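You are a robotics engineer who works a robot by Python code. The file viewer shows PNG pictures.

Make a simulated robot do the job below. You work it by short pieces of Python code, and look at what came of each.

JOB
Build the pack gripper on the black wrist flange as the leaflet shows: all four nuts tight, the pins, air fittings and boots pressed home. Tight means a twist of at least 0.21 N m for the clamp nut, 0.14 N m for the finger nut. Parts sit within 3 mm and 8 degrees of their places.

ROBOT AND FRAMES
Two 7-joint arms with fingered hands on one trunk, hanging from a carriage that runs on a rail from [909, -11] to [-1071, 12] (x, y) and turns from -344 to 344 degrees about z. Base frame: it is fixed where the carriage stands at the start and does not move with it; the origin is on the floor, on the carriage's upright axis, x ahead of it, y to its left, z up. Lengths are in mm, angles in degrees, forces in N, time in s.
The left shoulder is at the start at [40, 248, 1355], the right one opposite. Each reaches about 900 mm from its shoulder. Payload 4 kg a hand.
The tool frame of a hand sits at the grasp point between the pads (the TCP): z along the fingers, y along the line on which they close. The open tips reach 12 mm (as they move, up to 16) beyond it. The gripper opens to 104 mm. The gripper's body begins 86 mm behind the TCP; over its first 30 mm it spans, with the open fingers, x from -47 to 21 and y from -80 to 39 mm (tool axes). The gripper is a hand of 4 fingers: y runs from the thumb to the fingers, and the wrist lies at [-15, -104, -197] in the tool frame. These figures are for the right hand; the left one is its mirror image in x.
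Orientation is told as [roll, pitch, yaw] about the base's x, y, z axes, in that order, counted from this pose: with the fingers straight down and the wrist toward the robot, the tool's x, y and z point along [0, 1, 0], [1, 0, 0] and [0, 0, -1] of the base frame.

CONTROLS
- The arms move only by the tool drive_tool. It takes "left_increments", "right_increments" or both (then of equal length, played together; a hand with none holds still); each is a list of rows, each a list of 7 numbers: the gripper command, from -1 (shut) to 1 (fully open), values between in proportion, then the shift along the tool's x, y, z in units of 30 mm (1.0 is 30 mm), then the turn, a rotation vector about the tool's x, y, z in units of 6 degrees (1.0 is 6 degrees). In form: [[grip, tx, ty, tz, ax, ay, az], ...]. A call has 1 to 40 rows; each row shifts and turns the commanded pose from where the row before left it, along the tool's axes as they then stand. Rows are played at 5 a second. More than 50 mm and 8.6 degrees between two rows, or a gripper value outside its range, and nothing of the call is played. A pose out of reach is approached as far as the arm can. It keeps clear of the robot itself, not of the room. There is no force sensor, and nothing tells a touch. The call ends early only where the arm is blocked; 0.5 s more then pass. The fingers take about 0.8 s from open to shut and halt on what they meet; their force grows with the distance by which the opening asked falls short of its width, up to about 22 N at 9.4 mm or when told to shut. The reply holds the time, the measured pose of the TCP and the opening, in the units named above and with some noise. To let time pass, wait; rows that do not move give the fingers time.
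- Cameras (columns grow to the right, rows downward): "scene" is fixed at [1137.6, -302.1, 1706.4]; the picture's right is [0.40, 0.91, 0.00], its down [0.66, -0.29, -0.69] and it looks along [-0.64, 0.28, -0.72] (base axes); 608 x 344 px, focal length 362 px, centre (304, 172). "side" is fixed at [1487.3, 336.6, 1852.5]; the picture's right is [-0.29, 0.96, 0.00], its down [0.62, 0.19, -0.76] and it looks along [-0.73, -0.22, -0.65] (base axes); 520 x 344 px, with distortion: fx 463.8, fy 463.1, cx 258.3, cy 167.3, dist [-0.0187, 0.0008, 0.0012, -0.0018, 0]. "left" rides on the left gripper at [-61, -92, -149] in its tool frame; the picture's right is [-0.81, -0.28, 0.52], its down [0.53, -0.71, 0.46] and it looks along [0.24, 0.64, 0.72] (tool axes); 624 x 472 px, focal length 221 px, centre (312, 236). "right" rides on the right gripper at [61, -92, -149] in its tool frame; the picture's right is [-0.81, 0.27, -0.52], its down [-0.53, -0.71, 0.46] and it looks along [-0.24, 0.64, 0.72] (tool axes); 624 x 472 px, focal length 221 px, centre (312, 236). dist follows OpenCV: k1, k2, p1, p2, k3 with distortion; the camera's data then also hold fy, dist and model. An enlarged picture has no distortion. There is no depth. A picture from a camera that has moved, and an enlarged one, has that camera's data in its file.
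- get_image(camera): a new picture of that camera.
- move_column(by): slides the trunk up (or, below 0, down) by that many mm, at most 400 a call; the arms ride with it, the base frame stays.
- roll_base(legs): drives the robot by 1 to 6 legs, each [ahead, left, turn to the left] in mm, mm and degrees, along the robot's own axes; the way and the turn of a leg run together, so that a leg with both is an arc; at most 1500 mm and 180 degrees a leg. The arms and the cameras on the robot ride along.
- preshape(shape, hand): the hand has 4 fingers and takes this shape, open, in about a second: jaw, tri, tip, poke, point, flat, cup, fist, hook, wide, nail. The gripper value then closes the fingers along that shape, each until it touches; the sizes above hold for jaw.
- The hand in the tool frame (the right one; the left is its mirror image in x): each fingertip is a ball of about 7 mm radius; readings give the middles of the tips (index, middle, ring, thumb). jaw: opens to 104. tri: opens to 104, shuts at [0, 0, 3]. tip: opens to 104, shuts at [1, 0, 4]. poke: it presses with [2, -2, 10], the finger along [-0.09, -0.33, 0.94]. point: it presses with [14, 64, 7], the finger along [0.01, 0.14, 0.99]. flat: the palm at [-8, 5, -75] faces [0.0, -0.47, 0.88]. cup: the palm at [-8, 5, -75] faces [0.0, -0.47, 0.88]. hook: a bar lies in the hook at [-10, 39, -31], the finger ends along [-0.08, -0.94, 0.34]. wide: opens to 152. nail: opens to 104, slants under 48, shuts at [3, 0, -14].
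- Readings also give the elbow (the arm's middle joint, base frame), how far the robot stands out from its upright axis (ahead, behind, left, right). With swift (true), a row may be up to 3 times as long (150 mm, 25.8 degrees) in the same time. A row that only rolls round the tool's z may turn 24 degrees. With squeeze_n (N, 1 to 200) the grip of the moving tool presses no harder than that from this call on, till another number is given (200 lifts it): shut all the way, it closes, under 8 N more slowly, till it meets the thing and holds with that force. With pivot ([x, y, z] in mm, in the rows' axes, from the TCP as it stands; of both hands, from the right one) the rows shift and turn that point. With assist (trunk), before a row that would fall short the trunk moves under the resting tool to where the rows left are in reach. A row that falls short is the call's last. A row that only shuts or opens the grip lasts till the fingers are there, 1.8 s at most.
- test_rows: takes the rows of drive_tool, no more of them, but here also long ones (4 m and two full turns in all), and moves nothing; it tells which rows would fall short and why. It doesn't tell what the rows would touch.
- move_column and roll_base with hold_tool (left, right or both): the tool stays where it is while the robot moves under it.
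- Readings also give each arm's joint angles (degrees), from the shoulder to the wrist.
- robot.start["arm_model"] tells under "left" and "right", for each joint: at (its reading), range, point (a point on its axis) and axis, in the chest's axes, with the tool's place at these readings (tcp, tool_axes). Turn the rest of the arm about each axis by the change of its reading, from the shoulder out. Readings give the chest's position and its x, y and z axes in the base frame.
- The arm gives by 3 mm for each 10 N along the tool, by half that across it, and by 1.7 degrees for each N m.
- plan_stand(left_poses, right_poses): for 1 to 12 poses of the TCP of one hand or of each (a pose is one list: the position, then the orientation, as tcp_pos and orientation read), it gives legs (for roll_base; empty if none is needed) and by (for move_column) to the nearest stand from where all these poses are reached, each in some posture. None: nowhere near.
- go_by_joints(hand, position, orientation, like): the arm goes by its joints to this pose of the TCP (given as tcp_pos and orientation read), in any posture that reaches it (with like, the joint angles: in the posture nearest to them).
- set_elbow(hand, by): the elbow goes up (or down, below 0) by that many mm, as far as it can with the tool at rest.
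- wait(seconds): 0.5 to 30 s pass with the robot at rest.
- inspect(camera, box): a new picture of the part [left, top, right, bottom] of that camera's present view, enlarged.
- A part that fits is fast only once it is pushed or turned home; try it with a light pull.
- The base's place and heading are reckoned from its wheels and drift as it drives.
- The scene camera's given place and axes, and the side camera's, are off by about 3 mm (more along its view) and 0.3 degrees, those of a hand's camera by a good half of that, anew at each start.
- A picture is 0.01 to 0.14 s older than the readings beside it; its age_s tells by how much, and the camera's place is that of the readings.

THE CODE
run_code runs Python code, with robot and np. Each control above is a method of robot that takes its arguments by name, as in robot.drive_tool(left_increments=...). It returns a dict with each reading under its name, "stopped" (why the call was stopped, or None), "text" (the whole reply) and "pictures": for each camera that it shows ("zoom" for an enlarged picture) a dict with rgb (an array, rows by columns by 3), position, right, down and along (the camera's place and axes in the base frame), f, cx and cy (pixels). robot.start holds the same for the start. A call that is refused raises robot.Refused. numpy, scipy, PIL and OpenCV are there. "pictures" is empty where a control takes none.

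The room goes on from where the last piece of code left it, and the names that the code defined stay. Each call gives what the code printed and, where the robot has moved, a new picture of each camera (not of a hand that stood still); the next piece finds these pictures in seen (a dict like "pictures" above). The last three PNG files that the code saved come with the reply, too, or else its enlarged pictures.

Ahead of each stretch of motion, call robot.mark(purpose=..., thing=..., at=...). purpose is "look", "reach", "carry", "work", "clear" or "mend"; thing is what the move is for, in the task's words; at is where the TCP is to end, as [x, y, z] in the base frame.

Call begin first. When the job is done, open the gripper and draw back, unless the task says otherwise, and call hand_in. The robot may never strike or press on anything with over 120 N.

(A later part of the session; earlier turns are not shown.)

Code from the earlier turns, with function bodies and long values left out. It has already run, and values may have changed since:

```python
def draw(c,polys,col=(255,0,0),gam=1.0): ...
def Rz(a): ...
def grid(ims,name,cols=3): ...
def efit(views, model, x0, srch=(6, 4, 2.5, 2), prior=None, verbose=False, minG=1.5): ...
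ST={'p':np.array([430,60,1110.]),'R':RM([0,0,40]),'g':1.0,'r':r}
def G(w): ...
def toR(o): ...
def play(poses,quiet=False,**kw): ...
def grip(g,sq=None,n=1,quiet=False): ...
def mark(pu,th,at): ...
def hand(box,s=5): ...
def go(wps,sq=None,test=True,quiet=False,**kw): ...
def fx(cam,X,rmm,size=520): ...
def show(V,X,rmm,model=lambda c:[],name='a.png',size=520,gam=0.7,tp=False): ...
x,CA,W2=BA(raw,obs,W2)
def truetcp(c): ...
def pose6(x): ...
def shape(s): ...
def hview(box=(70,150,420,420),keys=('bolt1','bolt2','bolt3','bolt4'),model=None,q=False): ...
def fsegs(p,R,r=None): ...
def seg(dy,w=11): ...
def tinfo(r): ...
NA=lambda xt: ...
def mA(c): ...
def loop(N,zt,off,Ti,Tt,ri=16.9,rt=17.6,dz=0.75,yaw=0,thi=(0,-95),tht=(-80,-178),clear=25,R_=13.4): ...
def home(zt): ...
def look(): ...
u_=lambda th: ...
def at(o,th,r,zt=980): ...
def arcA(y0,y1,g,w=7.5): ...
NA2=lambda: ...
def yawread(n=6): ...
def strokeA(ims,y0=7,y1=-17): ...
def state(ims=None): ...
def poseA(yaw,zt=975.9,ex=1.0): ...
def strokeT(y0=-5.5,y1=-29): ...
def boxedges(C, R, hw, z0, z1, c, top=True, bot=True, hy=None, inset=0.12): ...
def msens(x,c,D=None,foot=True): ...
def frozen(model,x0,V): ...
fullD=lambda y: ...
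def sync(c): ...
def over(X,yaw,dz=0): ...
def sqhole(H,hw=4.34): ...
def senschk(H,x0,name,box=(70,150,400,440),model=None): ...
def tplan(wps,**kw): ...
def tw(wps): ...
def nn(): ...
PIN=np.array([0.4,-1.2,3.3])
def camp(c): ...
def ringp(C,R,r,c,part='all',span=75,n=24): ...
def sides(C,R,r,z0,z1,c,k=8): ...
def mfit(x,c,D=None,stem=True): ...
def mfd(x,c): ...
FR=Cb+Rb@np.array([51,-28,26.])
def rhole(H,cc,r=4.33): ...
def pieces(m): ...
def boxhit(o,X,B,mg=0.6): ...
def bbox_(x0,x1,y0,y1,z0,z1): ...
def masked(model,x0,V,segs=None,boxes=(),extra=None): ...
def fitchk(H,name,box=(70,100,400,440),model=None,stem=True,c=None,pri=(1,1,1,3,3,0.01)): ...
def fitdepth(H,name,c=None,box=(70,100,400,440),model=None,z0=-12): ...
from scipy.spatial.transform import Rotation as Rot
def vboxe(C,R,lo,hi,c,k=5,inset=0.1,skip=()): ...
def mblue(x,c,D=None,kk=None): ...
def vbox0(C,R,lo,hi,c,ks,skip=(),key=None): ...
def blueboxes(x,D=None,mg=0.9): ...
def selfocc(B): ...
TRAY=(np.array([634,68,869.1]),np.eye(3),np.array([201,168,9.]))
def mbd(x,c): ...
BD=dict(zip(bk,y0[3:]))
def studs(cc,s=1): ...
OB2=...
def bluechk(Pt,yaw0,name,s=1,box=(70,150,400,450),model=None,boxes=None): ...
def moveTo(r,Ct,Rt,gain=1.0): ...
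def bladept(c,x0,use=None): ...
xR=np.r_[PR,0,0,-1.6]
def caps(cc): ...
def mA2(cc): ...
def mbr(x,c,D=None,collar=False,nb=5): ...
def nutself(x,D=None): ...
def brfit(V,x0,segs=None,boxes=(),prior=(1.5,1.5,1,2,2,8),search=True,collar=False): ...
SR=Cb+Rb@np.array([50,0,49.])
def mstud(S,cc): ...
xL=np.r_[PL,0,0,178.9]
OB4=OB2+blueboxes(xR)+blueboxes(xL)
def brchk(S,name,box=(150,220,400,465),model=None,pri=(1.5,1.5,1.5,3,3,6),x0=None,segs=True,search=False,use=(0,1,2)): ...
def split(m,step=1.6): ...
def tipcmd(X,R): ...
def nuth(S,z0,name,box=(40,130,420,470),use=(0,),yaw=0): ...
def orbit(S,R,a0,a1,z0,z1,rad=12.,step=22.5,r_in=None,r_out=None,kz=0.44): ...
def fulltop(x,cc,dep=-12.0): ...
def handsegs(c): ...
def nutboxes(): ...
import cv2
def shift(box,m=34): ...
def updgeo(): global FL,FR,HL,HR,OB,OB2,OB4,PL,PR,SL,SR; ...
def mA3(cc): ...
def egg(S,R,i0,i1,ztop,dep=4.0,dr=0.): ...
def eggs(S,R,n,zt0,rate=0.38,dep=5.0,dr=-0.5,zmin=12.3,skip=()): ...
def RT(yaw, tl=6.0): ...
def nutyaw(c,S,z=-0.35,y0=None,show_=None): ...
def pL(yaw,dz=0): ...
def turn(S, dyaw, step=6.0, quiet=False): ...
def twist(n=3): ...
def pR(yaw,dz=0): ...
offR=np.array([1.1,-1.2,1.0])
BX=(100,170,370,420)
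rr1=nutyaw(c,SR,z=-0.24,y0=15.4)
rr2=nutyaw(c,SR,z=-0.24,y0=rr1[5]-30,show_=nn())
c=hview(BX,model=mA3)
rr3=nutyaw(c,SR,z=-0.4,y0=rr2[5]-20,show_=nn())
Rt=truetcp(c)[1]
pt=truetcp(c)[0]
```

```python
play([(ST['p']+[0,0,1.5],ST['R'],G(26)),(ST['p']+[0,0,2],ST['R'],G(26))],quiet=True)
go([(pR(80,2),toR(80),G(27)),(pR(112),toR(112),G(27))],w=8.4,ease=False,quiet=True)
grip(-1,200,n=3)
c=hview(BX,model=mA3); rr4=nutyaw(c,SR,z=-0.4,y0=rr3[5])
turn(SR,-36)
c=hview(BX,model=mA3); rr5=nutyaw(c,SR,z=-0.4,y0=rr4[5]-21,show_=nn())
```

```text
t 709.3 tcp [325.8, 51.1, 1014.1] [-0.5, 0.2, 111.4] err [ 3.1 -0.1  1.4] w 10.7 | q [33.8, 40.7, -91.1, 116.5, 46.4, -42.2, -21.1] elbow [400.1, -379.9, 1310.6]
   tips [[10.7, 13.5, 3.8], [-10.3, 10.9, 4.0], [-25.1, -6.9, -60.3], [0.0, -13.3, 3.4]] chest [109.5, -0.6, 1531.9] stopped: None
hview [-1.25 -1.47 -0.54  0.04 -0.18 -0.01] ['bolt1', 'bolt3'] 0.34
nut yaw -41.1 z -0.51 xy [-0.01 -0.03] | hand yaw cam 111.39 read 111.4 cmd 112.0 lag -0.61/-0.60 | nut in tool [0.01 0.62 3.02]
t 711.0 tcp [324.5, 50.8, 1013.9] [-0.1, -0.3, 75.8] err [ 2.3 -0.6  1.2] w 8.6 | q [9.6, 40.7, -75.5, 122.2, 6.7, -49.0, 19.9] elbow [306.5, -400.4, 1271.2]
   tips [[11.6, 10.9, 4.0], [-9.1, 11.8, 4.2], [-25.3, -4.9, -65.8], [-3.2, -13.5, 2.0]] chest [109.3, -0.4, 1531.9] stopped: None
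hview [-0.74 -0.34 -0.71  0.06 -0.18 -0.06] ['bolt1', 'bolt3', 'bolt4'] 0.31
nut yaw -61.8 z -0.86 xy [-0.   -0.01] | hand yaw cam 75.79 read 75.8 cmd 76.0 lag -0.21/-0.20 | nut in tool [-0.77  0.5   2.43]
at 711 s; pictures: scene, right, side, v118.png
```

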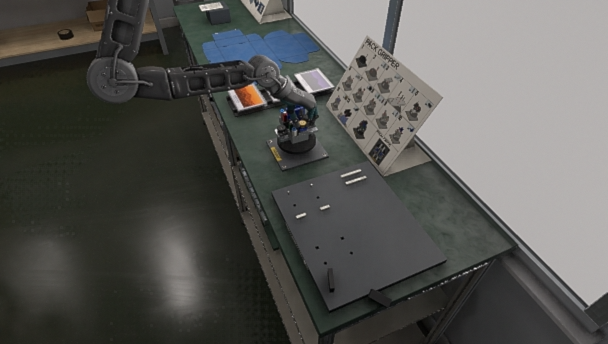

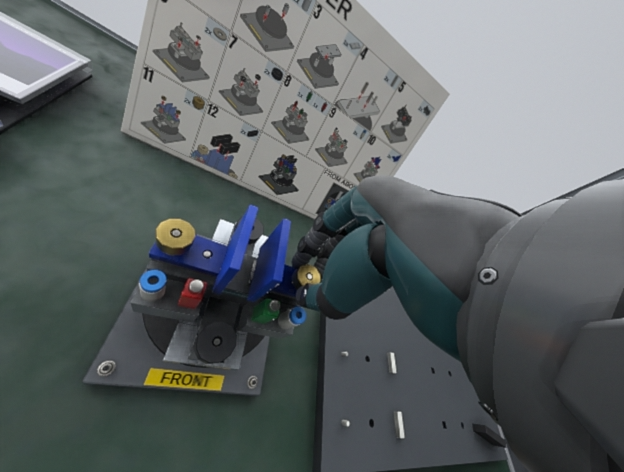

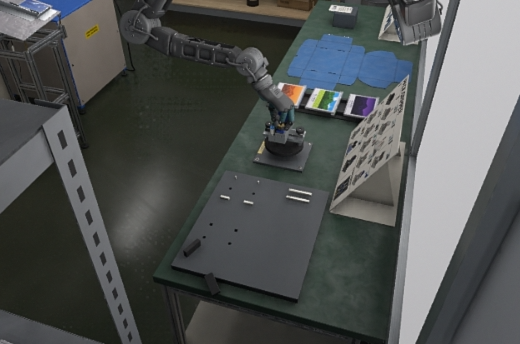

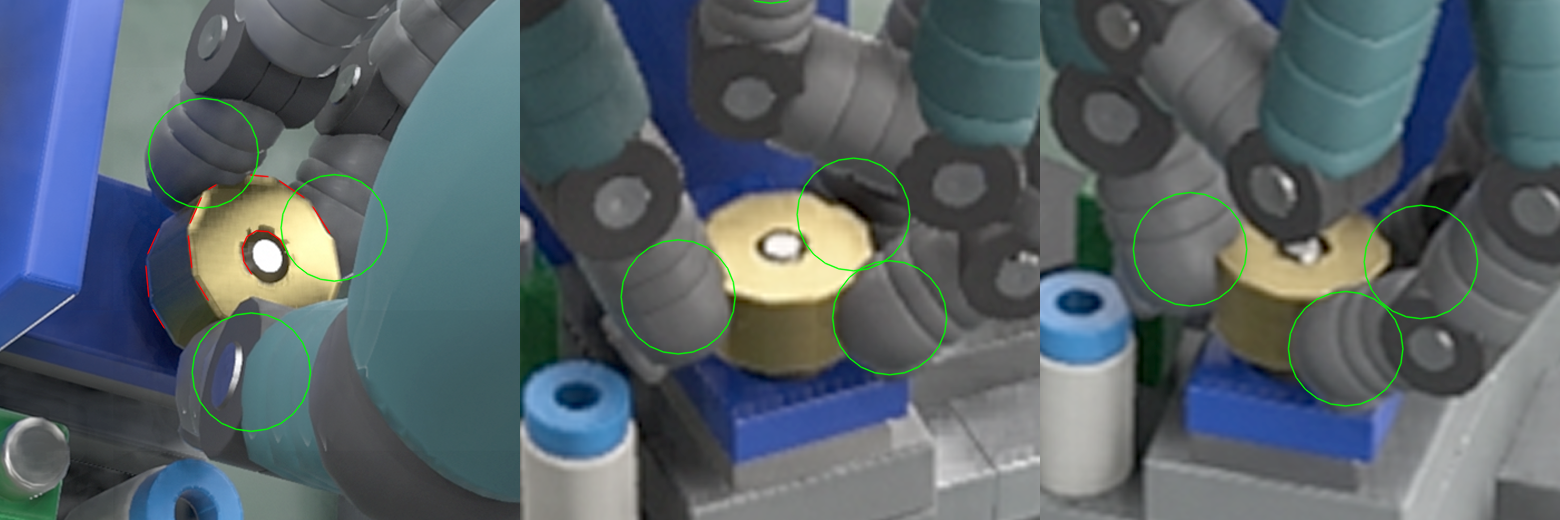

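```python
def twist(n=1):
    c=hview(BX,model=mA3,q=True); pt,Rt=truetcp(c)
    o=np.r_[pt-ST['p'],np.degrees(Rot.from_matrix(Rt@ST['R'].T).as_rotvec())]; print('dev',o.round(2)); return o,c
turn(SR,-24)
a1,c=twist(); rr6=nutyaw(c,SR,z=-0.5,y0=rr5[5]-15,show_=nn())
```

```text
t 712.3 tcp [328.1, 48.8, 1013.1] [-0.4, -0.2, 51.9] err [ 6.1 -2.8  0.4] w 8.3 | q [-3.2, 35.1, -68.5, 122.6, -14.6, -58.9, 41.2] elbow [245.2, -388.4, 1248.6]
   tips [[8.1, 14.1, 5.4], [-9.3, 7.0, 2.2], [-25.3, -4.9, -65.8], [-1.9, -13.4, 1.9]] chest [109.9, -0.9, 1531.8] stopped: None
dev [ 4.84 -2.9   0.39  0.07 -0.44 -0.06]
nut yaw -70.7 z -0.43 xy [-0.   -0.01] | hand yaw cam 51.94 read 51.9 cmd 52.0 lag -0.06/-0.10 | nut in tool [ 3.71 -0.28  2.77]
at 712 s; pictures: scene, right, side, v119.png
```

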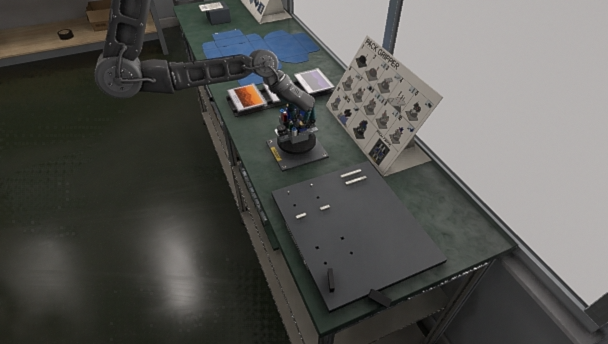

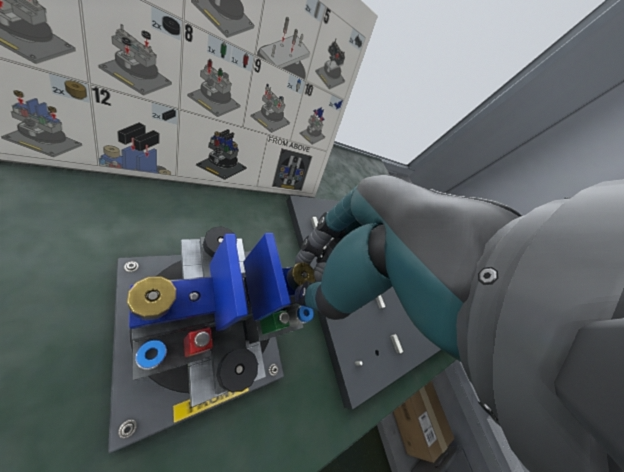

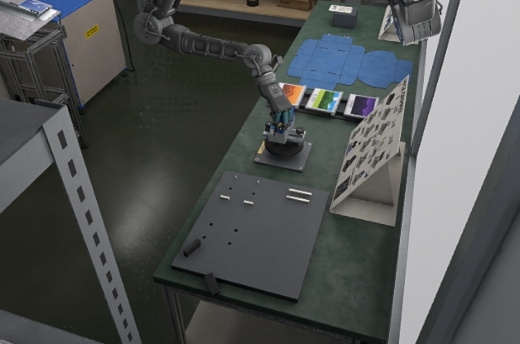

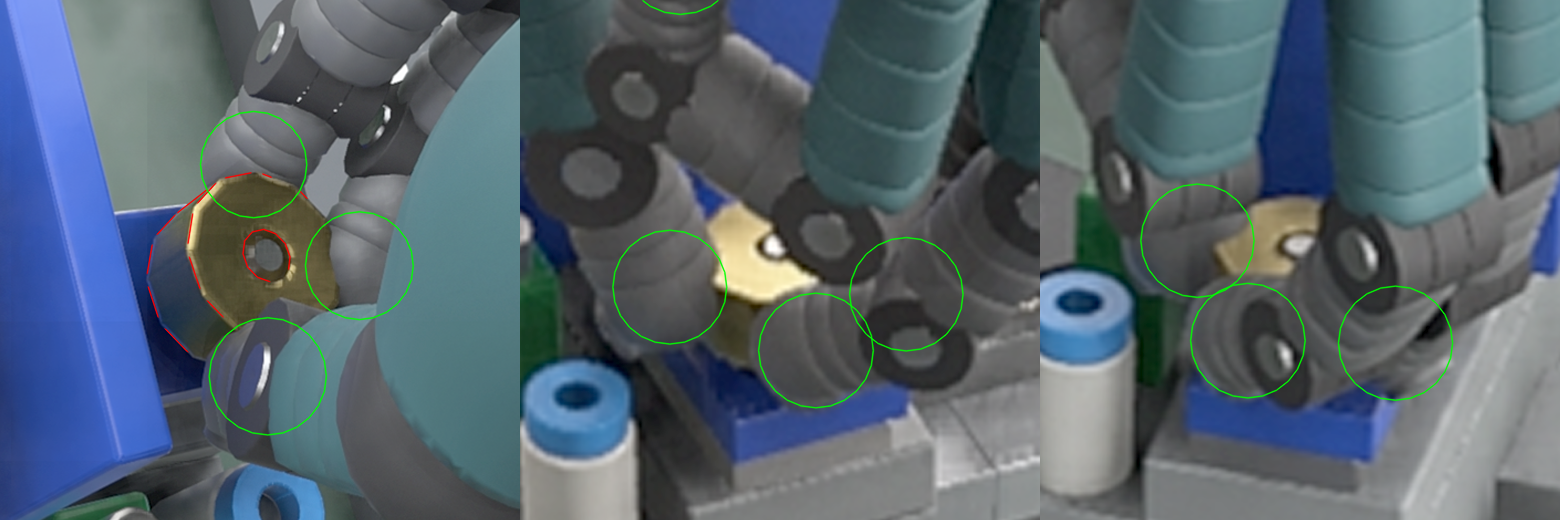

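```python
play([(ST['p']+[0,0,1.5],ST['R'],G(27)),(ST['p']+[0,0,2],ST['R'],G(28))],quiet=True)
go([(pR(78,1.5),toR(78),G(28)),(pR(102,-0.8),toR(102),G(28))],w=8.4,ease=False,quiet=True)
grip(-1,200,n=3)
a0,c=twist(); rr7=nutyaw(c,SR,z=-0.45,y0=rr6[5])
turn(SR,-33)
a1,c=twist(); rr8=nutyaw(c,SR,z=-0.45,y0=rr7[5]-4,show_=nn())
```

```text
t 716.7 tcp [323.2, 50.8, 1013.3] [-0.3, -0.1, 101.6] err [ 0.6 -0.5  1.4] w 12.7 | q [26.9, 41.8, -86.3, 118.5, 35.0, -43.0, -9.1] elbow [374.2, -389.1, 1297.4]
   tips [[9.3, 12.9, 4.1], [-9.9, 13.2, 3.6], [-24.9, -7.6, -60.6], [1.0, -15.3, 2.3]] chest [109.4, -0.5, 1531.8] stopped: None
dev [ 0.73 -1.08  0.48  0.07 -0.35 -0.24]
nut yaw -70.3 z -0.44 xy [-0.12  0.12] | hand yaw cam 101.76 read 101.6 cmd 102.0 lag -0.24/-0.40 | nut in tool [-0.62  0.51  2.08]
t 718.6 tcp [321.9, 52.1, 1012.8] [0.0, -0.2, 68.7] err [-0.3  0.6  0.9] w 10.8 | q [5.6, 39.2, -73.5, 122.5, -0.3, -51.7, 27.2] elbow [288.0, -397.6, 1263.4]
   tips [[9.4, 9.1, 3.7], [-8.4, 12.7, 4.3], [-24.9, -4.3, -65.7], [-6.9, -13.8, 2.1]] chest [109.1, -0.6, 1531.4] stopped: None
dev [-1.   -0.05  0.21  0.39 -0.16 -0.12]
nut yaw -70.9 z -0.54 xy [-0.03 -0.03] | hand yaw cam 68.88 read 68.7 cmd 69.0 lag -0.12/-0.30 | nut in tool [-2.67  0.37  1.81]
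at 719 s; pictures: scene, right, side, v120.png
```

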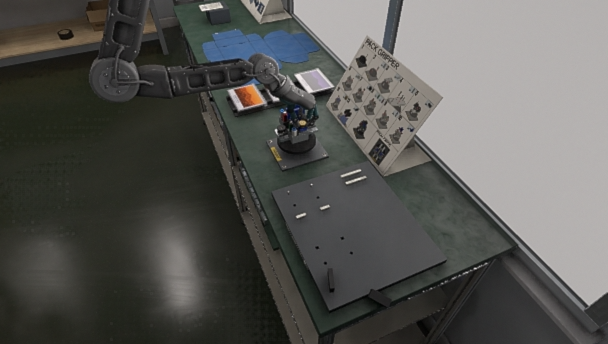

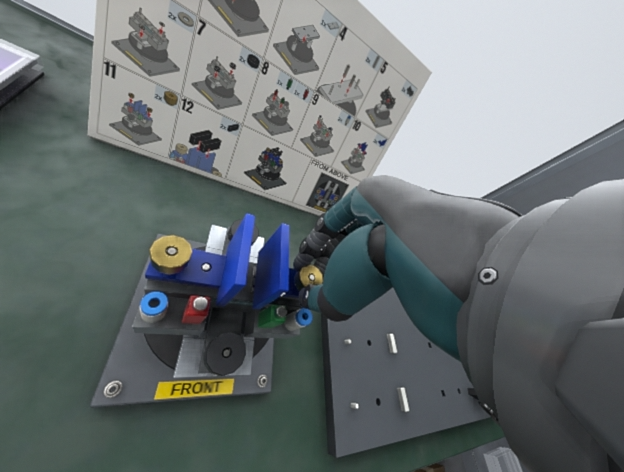

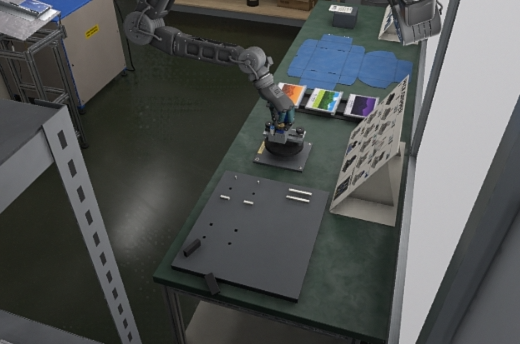

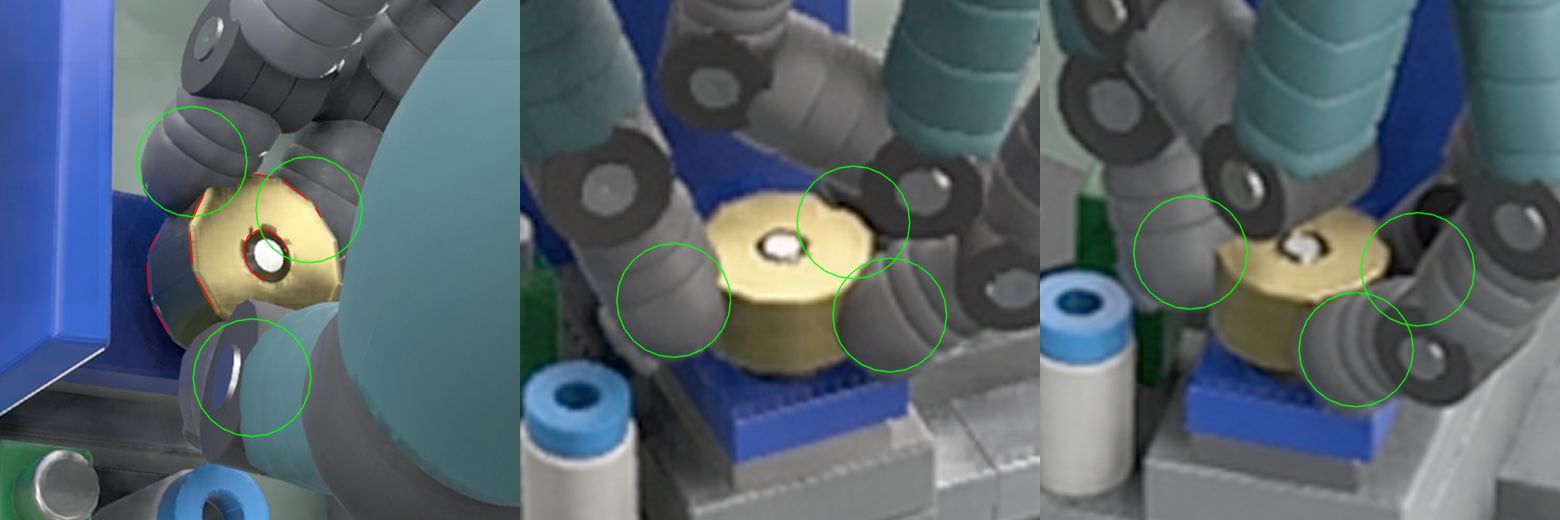

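```python
turn(SR,-11,step=5.5)
a1,c=twist(); rr9=nutyaw(c,SR,z=-0.45,y0=rr8[5]-5,show_=nn())
mark('clear','right finger nut',ST['p'])
grip(G(28),200,n=2)
a2,c=twist(); rr10=nutyaw(c,SR,z=-0.45,y0=rr9[5])
print('spring-back',(a1-a2).round(2),'Nm',(a1-a2)[5]/1.7)
```

```text
t 719.4 tcp [321.8, 52.0, 1013.3] [0.1, -0.3, 57.8] err [-0.3  0.4  1.4] w 10.7 | q [-0.9, 36.5, -70.0, 122.8, -10.1, -56.1, 36.5] elbow [262.2, -397.5, 1254.3]
   tips [[9.3, 10.1, 2.9], [-9.6, 14.7, 4.2], [-24.9, -4.3, -65.7], [-4.0, -14.3, 2.0]] chest [110.3, -0.6, 1530.0] stopped: None
dev [-0.95 -0.21  0.47  0.44 -0.1  -0.05]
nut yaw -79.9 z -0.45 xy [ 0.   -0.06] | hand yaw cam 57.95 read 57.8 cmd 58.0 lag -0.05/-0.20 | nut in tool [-2.57  0.94  2.07]
t 720.6 tcp [324.2, 50.9, 1014.0] [-0.1, -0.3, 57.4] err [ 2.1 -0.7  2.1] w 31.2 | q [-0.9, 36.5, -69.8, 122.8, -10.2, -56.3, 36.6] elbow [262.2, -397.5, 1254.3]
   tips [[9.1, 21.4, 3.1], [-9.1, 20.8, 3.7], [-24.8, -6.8, -57.1], [-0.9, -21.6, 1.9]] chest [110.6, -0.7, 1530.1] stopped: None
dev [ 1.45 -0.77  1.16  0.35 -0.21 -0.37]
nut yaw -80.2 z -0.33 xy [ 0.04 -0.07] | hand yaw cam 57.63 read 57.4 cmd 58.0 lag -0.37/-0.60 | nut in tool [-0.23  0.13  2.76]
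spring-back [-2.4   0.55 -0.69  0.09  0.11  0.32] Nm 0.1874432661000887
at 721 s; pictures: scene, right, side, v121.png
```

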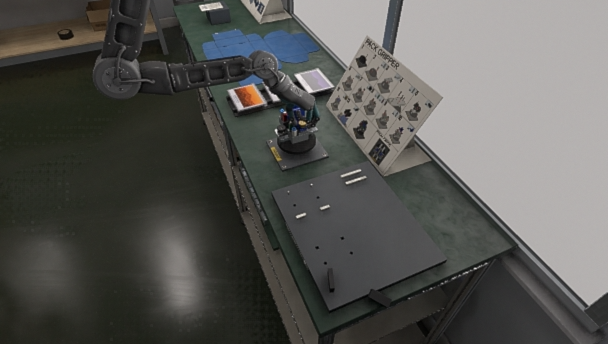

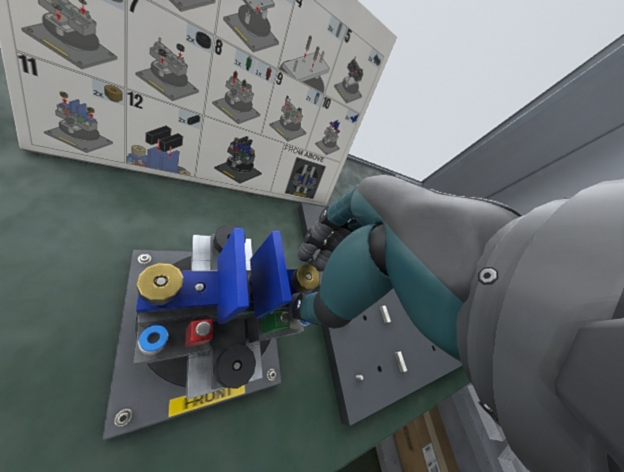

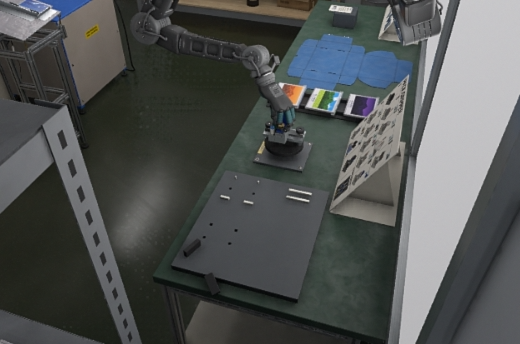

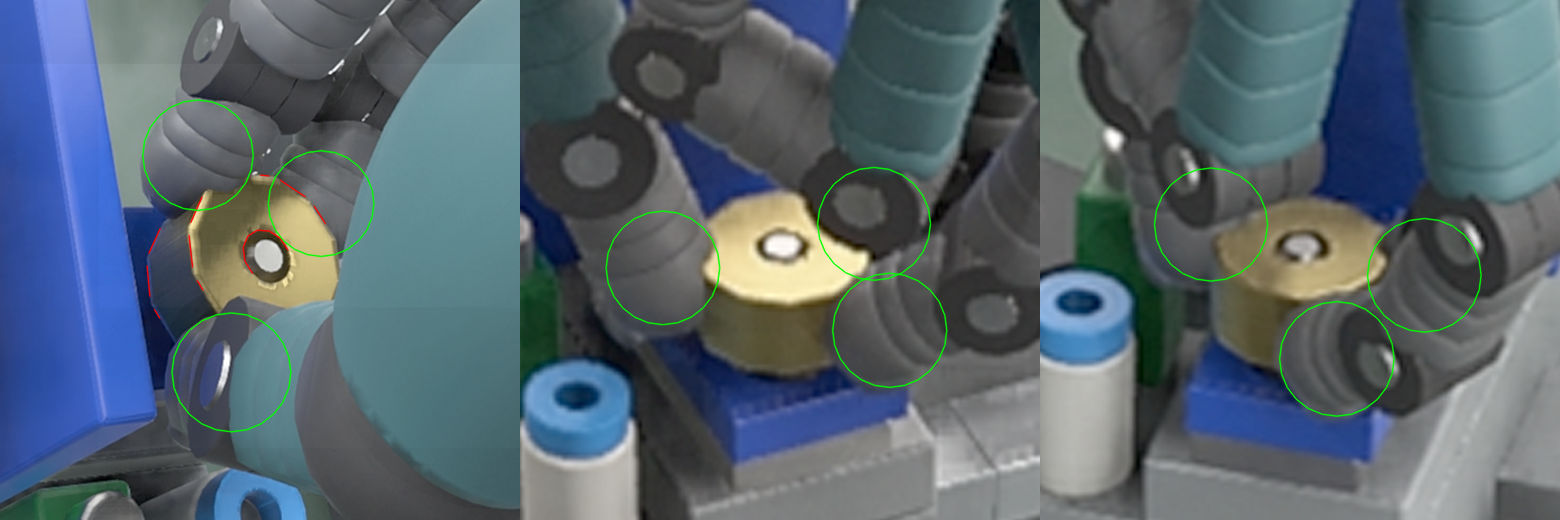

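```python
z=robot.inspect(camera='right',box=[110,80,350,220])
from PIL import Image
Image.fromarray(z['pictures']['zoom']['rgb']).save(nn())
```

```text
at 721 s; pictures: v122.png
```

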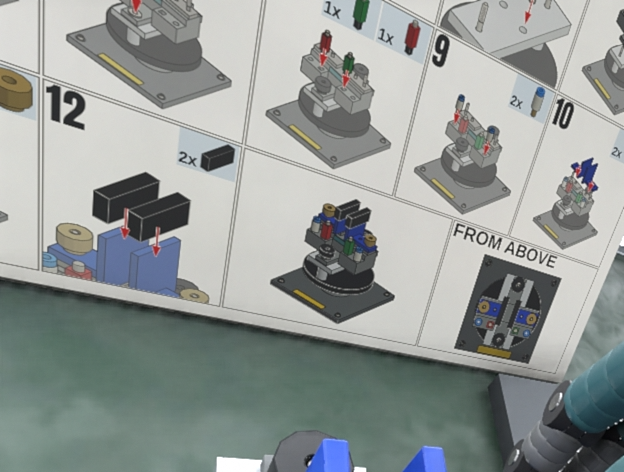

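```python
a=hand([120,105,215,180],6); b=hand([208,130,290,205],6); d=hand([280,160,340,220],6)
grid([draw(dict(q,rgb=cv2.resize(q['rgb'],(int(q['rgb'].shape[1]*450/q['rgb'].shape[0]),450))),[],gam=0.6) for q in (a,b,d)],nn(),3) if False else None
im=np.hstack([cv2.resize(q['rgb'],(int(q['rgb'].shape[1]*480/q['rgb'].shape[0]),480),interpolation=cv2.INTER_CUBIC) for q in (a,b,d)])
Image.fromarray((255*(im/255.)**0.7).astype(np.uint8)).save(nn())
X1=np.array([770.4,-68.8,890.]);X2=np.array([852.,20,875.])
V1=[fx('scene',X1,45),fx('side',X1,45)];V2=[fx('scene',X2,45),fx('side',X2,45)]
show(V1+[CA['boot1']],X1,42,name=nn(),gam=0.5)
show(V2+[CA['boot2a']],X2,42,name=nn(),gam=0.5)
for k in ('K2','brb','boots','boot1','boot2a'): print(k,CA[k]['position'],CA[k]['f'],CA[k]['rgb'].shape)
```

```text
K2 [ 733.68   45.37 1058.57] 1326 (1680, 1740, 3)
brb [ 655.79 -158.51 1066.46] 1105 (1450, 1100, 3)
boots [ 711.91 -153.45 1067.15] 1105 (1050, 1050, 3)
boot1 [ 567.58  -58.13 1045.2 ] 1105 (700, 750, 3)
boot2a [ 567.58  -58.13 1045.2 ] 1326 (780, 720, 3)
at 721 s; pictures: v123.png, v124.png, v125.png
```

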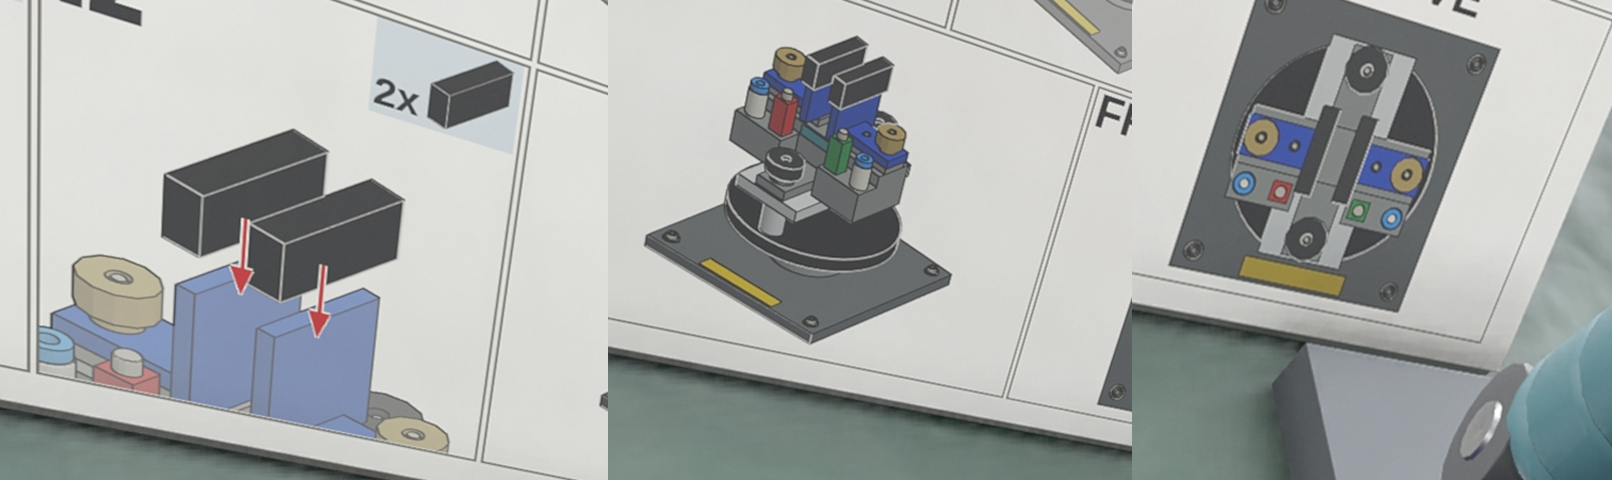

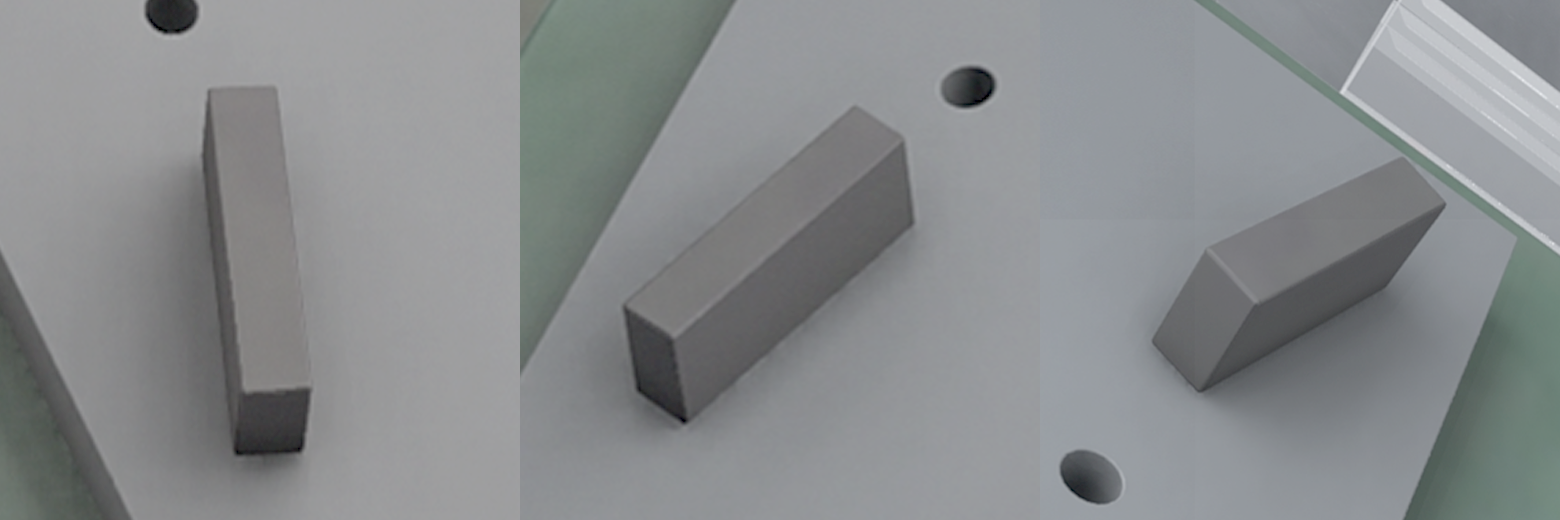

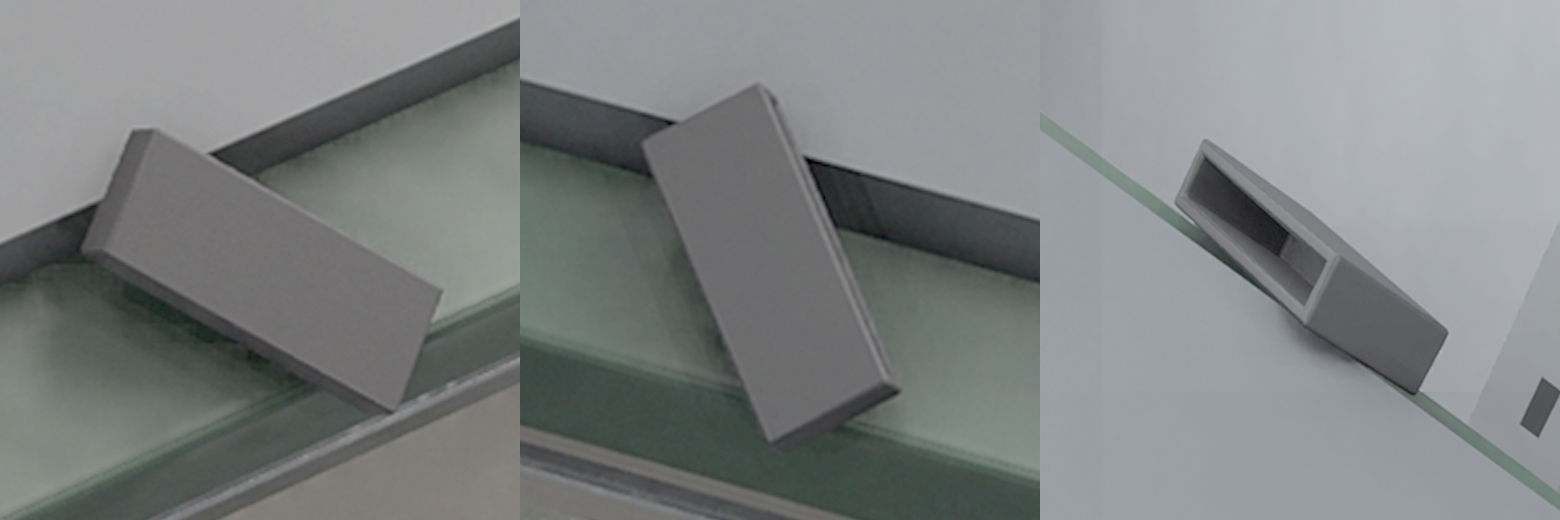

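```python
KD={'l':26.5,'t':5.5,'h':21.7,'wl':1.8,'wt':1.8}
def bpose(x): return np.array(x[:3],float),Rot.from_rotvec(x[3:6],degrees=True).as_matrix()
def bx6(C,R): return np.r_[C,Rot.from_matrix(R).as_rotvec(degrees=True)]
def mboot(x,c,D=None):
    D=D or KD; C,R=bpose(x)
    m=vbox0(C,R,(-D['t'],-D['l'],0),(D['t'],D['l'],D['h']),c,(3,10,5))
    if (camp(c)-C)@R[:,2]<-5:
        a=D['t']-D['wt'];b=D['l']-D['wl']
        for s in(1,-1):
            m+=[(np.array([C+R@[s*a,-b+2,0],C+R@[s*a,b-2,0]]),8),(np.array([C+R@[-a+1,s*b,0],C+R@[a-1,s*b,0]]),2)]
    return m
def bootbox(x,D=None,mg=0.9):
    D=D or KD; C,R=bpose(x); return [(C+R@[0,0,D['h']/2],R,np.array([D['t'],D['l'],D['h']/2])-mg)]
def bootm(x0,V,segs=None,boxes=(),D=None):
    return masked(lambda x,c:mboot(x,c,dict(zip(KD,x[6:])) if len(x)>6 else D),x0,V,segs,boxes,extra=selfocc(bootbox(x0)))
k1=bx6([770.4,-68.85,878.1],Rz(-21-90))
L2=np.array([0.672,0.655,-0.347]);H2=np.array([0.576,-0.76,-0.30]);H2-=L2*(L2@H2)/(L2@L2);L2/=np.linalg.norm(L2);H2/=np.linalg.norm(H2)
R2=np.c_[np.cross(L2,H2),L2,H2]; k2=bx6(np.array([848.9,28.35,882.9])+R2[:,0]*5.5,R2)
VB1=V1+[CA['boot1'],CA['boots'],CA['K2']]; VB2=V2+[CA['boot2a'],CA['boots'],CA['K2']]
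d0=list(KD.values())
m1=bootm(np.r_[k1,d0],VB1,boxes=[TRAY]); q1=efit(VB1,m1,np.r_[k1,d0],prior=[2,2,.3,.3,.3,3,1,1,1,.1,.1],verbose=True); print(q1)
m2=bootm(np.r_[k2,d0],VB2,boxes=[TRAY]); q2=efit(VB2,m2,np.r_[k2,d0],prior=[2,2,2,4,4,4,1,1,1,1,1],verbose=True); print(q2)
show(VB1,X1,42,lambda c:m1(q1,c),name=nn(),gam=0.5); show(VB2,X2,42,lambda c:m2(q2,c),name=nn(),gam=0.5)
```

```text
n 236 med 0.3
[ 770.82  -69.96  878.84   -0.38    0.07 -111.07   26.67    5.73   21.07    1.8     1.8 ]
n 283 med 0.44
[847.33  27.22 877.68  30.78 109.41 -50.02  26.56   5.68  21.25   1.35   2.35]
at 721 s; pictures: v126.png, v127.png
```

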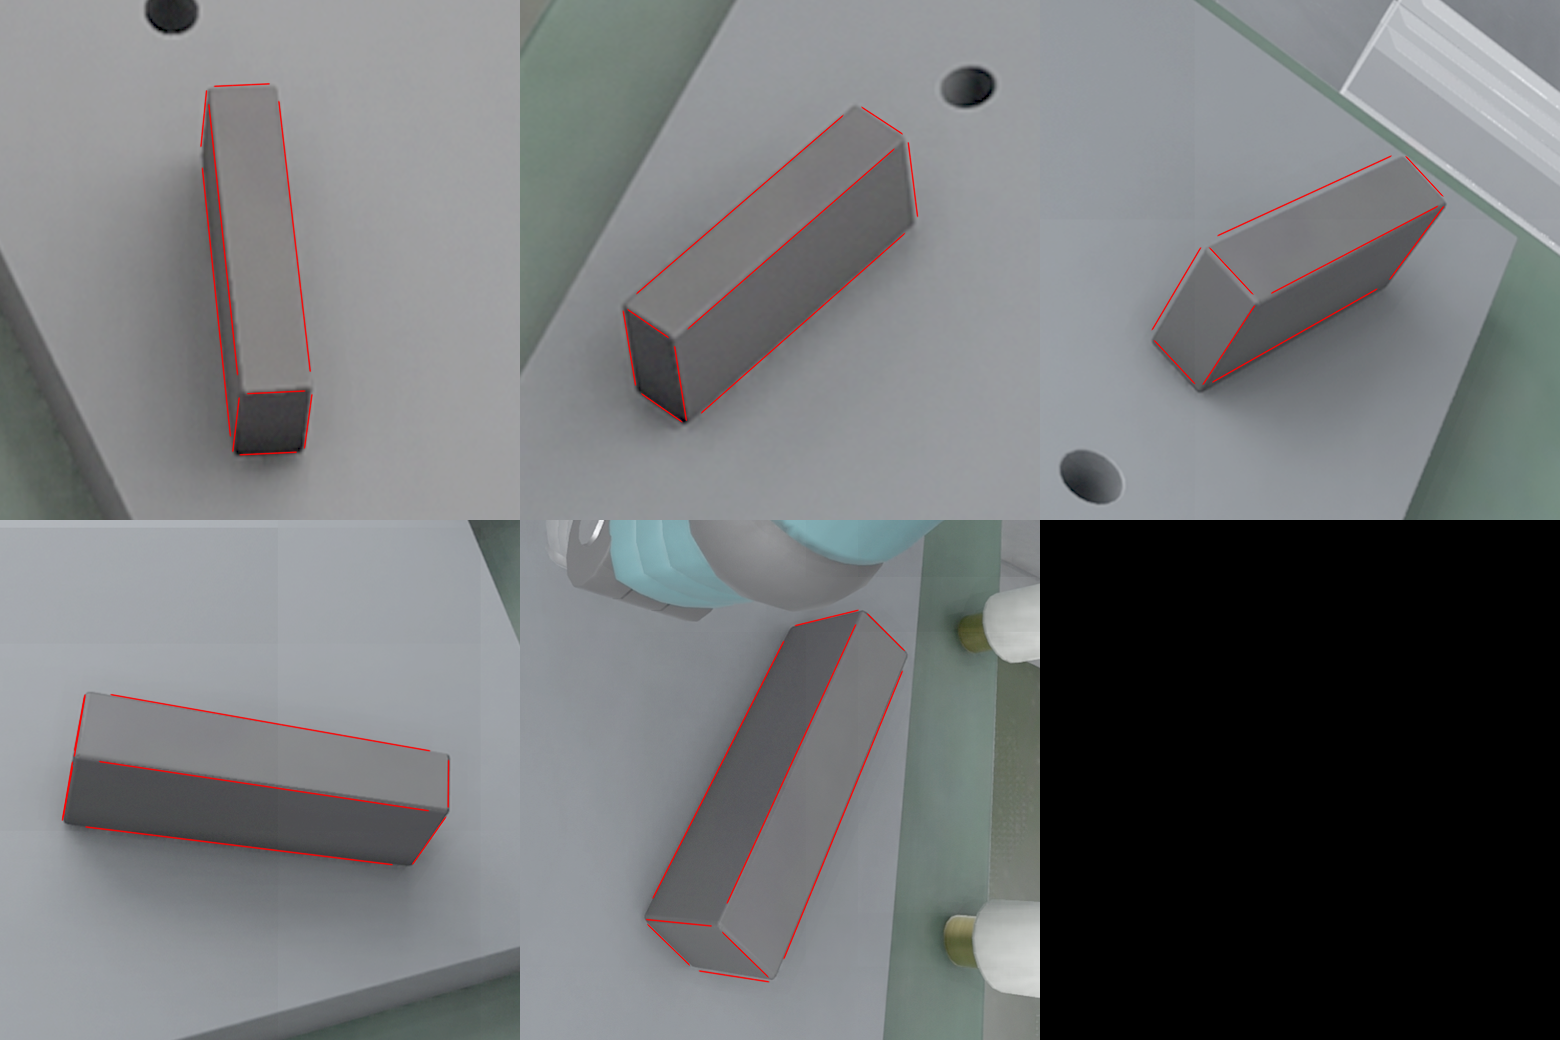

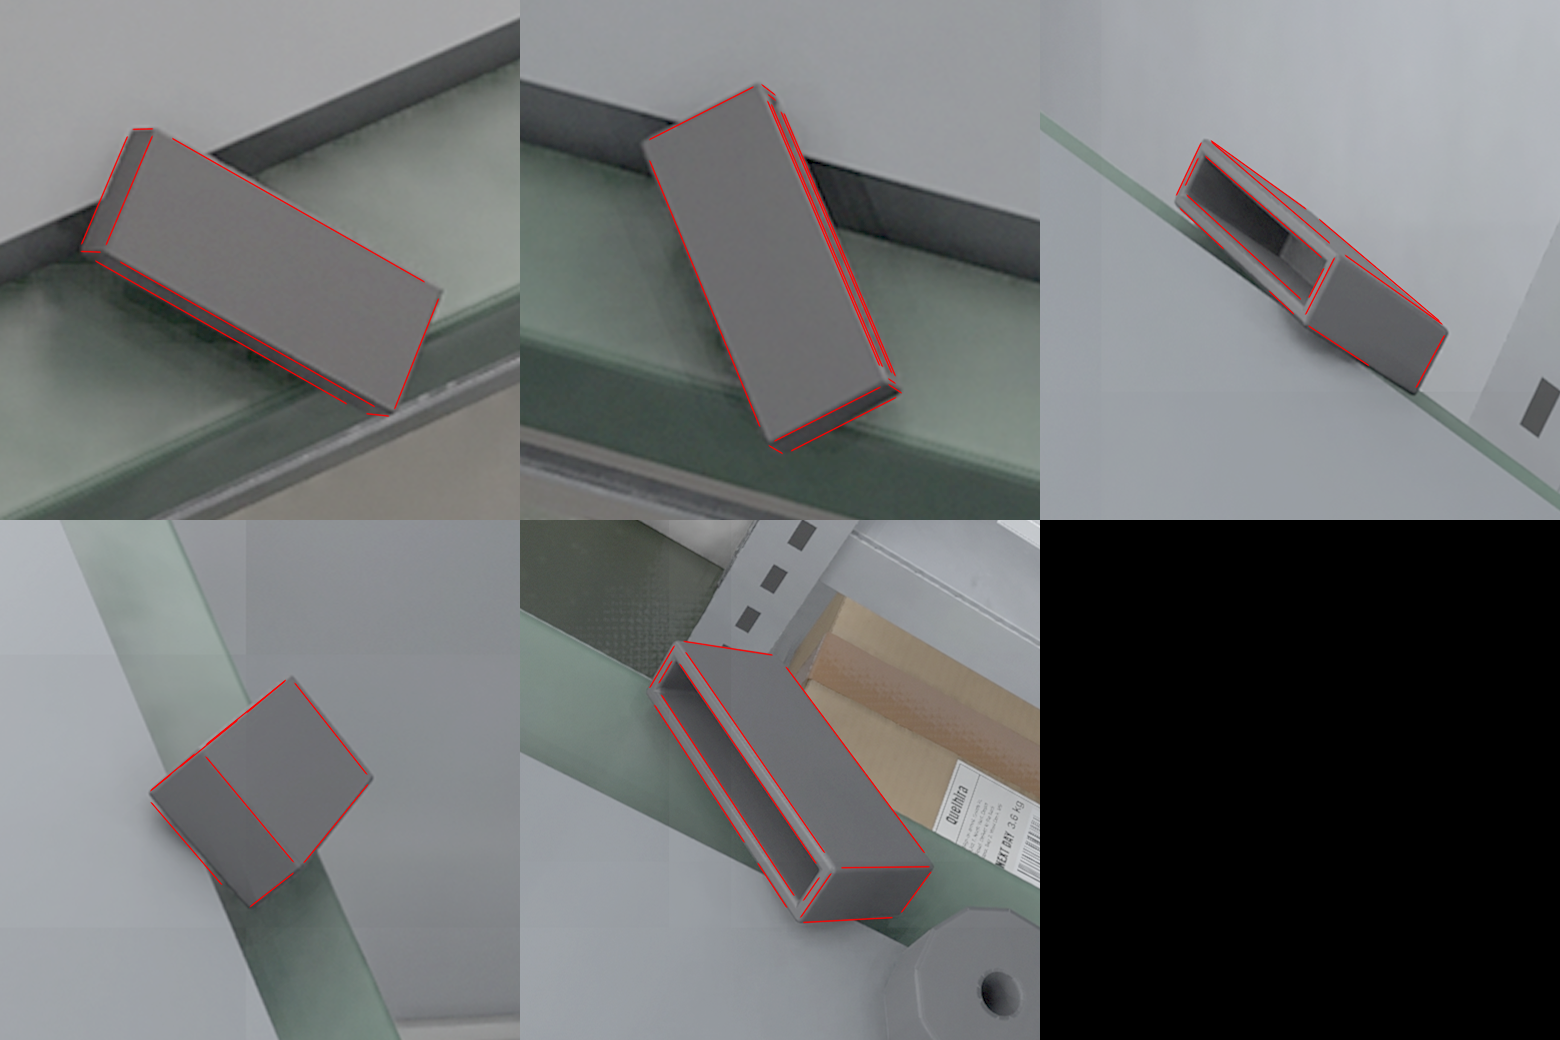

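```python
KD={'l':26.62,'t':5.7,'h':21.3,'wl':2.0,'wt':2.1}
c=hview((90,190,350,450),model=mA3)
Xb=np.array([273.8,51.2,1025.])
Vf=[c,fx('scene',Xb,60),fx('side',Xb,60)]
pt_,Rt_=truetcp(c)
res={}
for nm,x0,xo in (('R',xR,xL),('L',xL,xR)):
    md=masked(mblue,x0,Vf,fsegs(pt_,Rt_),list(OB2)+nutboxes()+blueboxes(xo),extra=selfocc(blueboxes(x0)))
    r=efit(Vf,md,x0,prior=[1,1,.3,1,1,2],verbose=True); res[nm]=(r,md)
    C,R=pose6(r); print(nm,r,'blade top centre',C+R@[-BD['a']-BD['t']/2,0,BD['h']])
show(Vf,Xb,55,lambda cc:res['R'][1](res['R'][0],cc)+res['L'][1](res['L'][0],cc),name=nn(),size=600)
```

```text
hview [-0.41 -0.46 -0.48  0.19 -0.15  0.06] ['bolt1', 'bolt3', 'bolt4'] 0.29
n 138 med 0.45
R [301.8   51.17 991.78   0.2    0.02   0.29] blade top centre [ 286.57   50.92 1041.95]
n 116 med 0.57
L [245.67  51.07 991.89  -0.43   0.1  179.13] blade top centre [ 261.     51.22 1042.04]
at 721 s; pictures: v128.png
```

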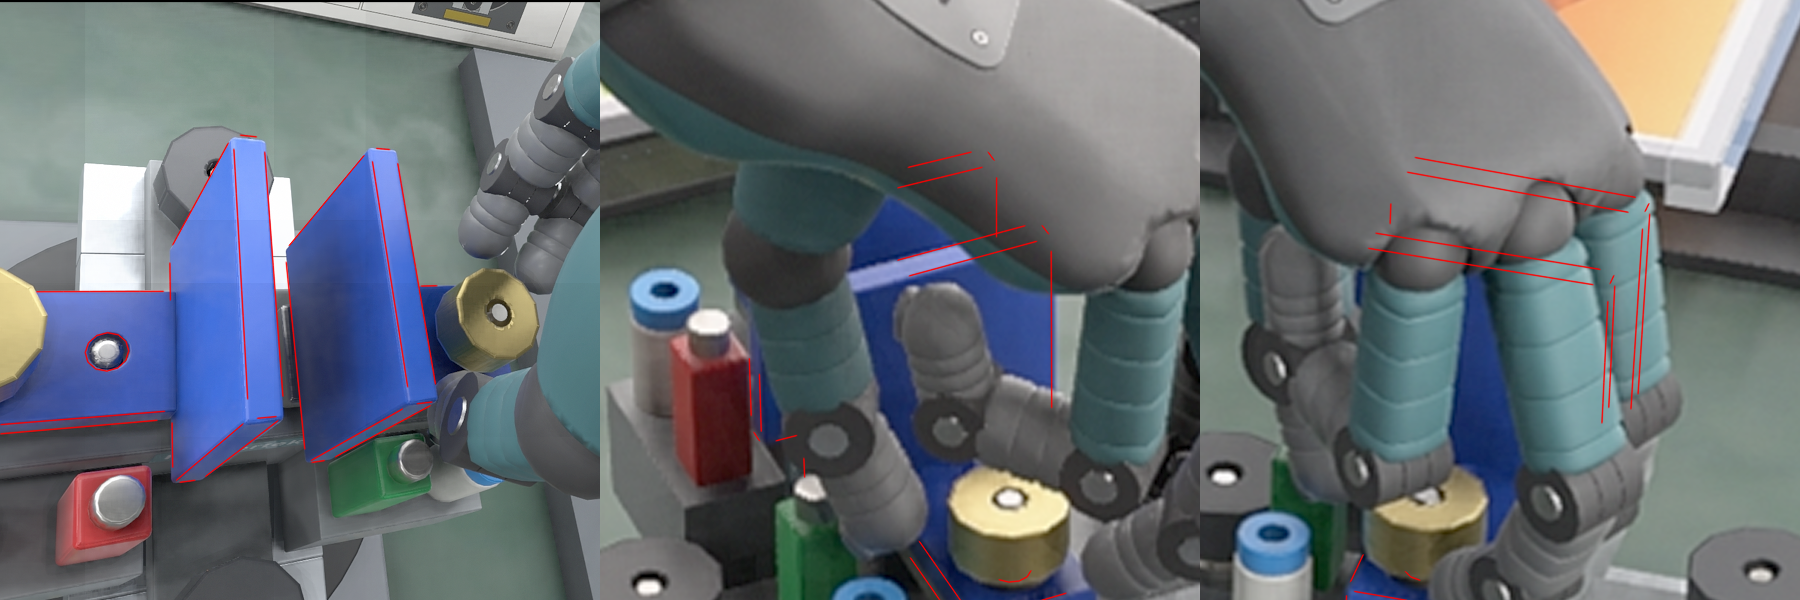

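```python
k1=q1[:6].copy(); k1[2]=878.4; k2=q2[:6].copy()
C1,R1=bpose(k1); y1=np.degrees(np.arctan2(R1[1,1],R1[0,1])); print(C1,y1)
print(tw([((323,51,1070),58,G(28)),((770,-70,960),y1,G(28)),((770.8,-70,896),y1,G(28)),((770,-70,960),y1,G(28)),((400,30,1085),80,G(28)),((287,51,1075),90,G(28)),((287,51,1036),90,G(28))]))
print(robot.start['arm_model']['right'])
```

```text
[770.82 -69.96 878.4 ] -21.073005466258017
every row is in reach
{'at': [69.82, 38.49, -50.87, 97.82, -131.31, 91.49, -136.68], 'range': [[-66.0, 170.0], [-23.0, 147.0], [-147.0, 147.0], [2.0, 144.0], [-164.0, 164.0], [-115.0, 115.0], [-172.0, 172.0]], 'point': [[40.0, -176.5, 0.0], [40.0, -248.3, 0.0], [111.5, -308.8, -26.3], [299.0, -431.5, -74.5], [387.7, -370.7, -29.4], [522.7, -206.7, 80.3], [555.8, -206.7, 36.3]], 'axis': [[0.0, -1.0, 0.0], [-0.345, 0.0, -0.9386], [0.7347, -0.6223, -0.27], [-0.101, -0.494, 0.8636], [0.5646, 0.6862, 0.4586], [-0.5486, 0.7271, -0.4126], [0.6017, 0.0008, -0.7987]], 'slides': [False, False, False, False, False, False, False], 'tcp': [627.1, -191.6, -117.0], 'tool_axes': [[-0.0009, 1.0, 0.0002], [1.0, 0.0009, -0.0001], [-0.0001, 0.0002, -1.0]]}
at 721 s; pictures: scene, side
```

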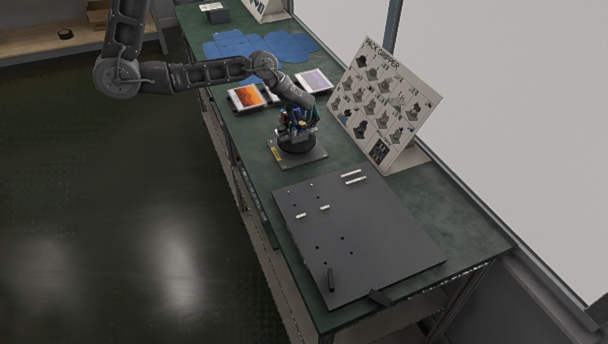

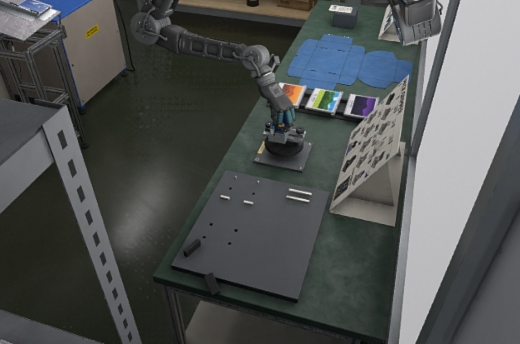

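```python
p=ST['p']
gp1=C1+[0,0,21.3-7.0]
Rg1=toR(y1); pg1=gp1-Rg1@PIN
mark('reach','first boot',pg1)
go([(p+[2,0,55],None,G(34)),(np.array([450,20,1050.]),40,G(60)),(pg1+[-25,8,70],y1,G(90)),(pg1+[0,0,42],y1,G(95))],sq=200,blend=45,v=42)
shape('tip')
c=hand([200,200,420,400],5); CA['b1h']=c
V=[c,fx('scene',X1,45),fx('side',X1,45)]
pt_,Rt_=truetcp(c); m=bootm(k1,V,fsegs(pt_,Rt_),[TRAY]); 
rh=efit(V[:1],m,k1,prior=[3,3,.3,.3,.3,3],verbose=True); print(rh,k1)
show(V,X1,60,lambda cc:m(rh,cc),name=nn(),gam=0.5,tp=True)
```

```text
t 724.3 tcp [771.0, -74.2, 942.5] [0.4, 0.0, -21.3] err [-0.8 -3.4  4.5] w 95.3 | q [28.7, 11.1, -35.8, 54.0, -10.9, -57.5, 72.5] elbow [392.0, -235.5, 1258.6]
   tips [[8.5, 55.3, 3.5], [-8.1, 54.5, 3.9], [-25.5, -7.4, -54.1], [0.3, -55.2, 3.5]] chest [110.1, -1.2, 1531.5] stopped: None
t 725.2 tcp [771.0, -73.9, 942.7] [0.4, -0.1, -21.3] err [-0.8 -3.1  4.7] w 98.6 | q [28.7, 11.1, -35.8, 54.1, -10.9, -57.5, 72.5] elbow [392.0, -235.5, 1258.6]
   tips [[1.2, 58.3, 2.3], [-9.2, -3.5, -42.9], [-25.5, -7.4, -54.1], [0.0, -58.5, 1.9]] chest [110.1, -1.2, 1531.5] stopped: None
n 58 med 0.2
[ 770.24  -70.22  878.42   -0.25   -0.06 -111.28] [ 770.82  -69.96  878.4    -0.38    0.07 -111.07]
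at 725 s; pictures: scene, right, side, v129.png
```

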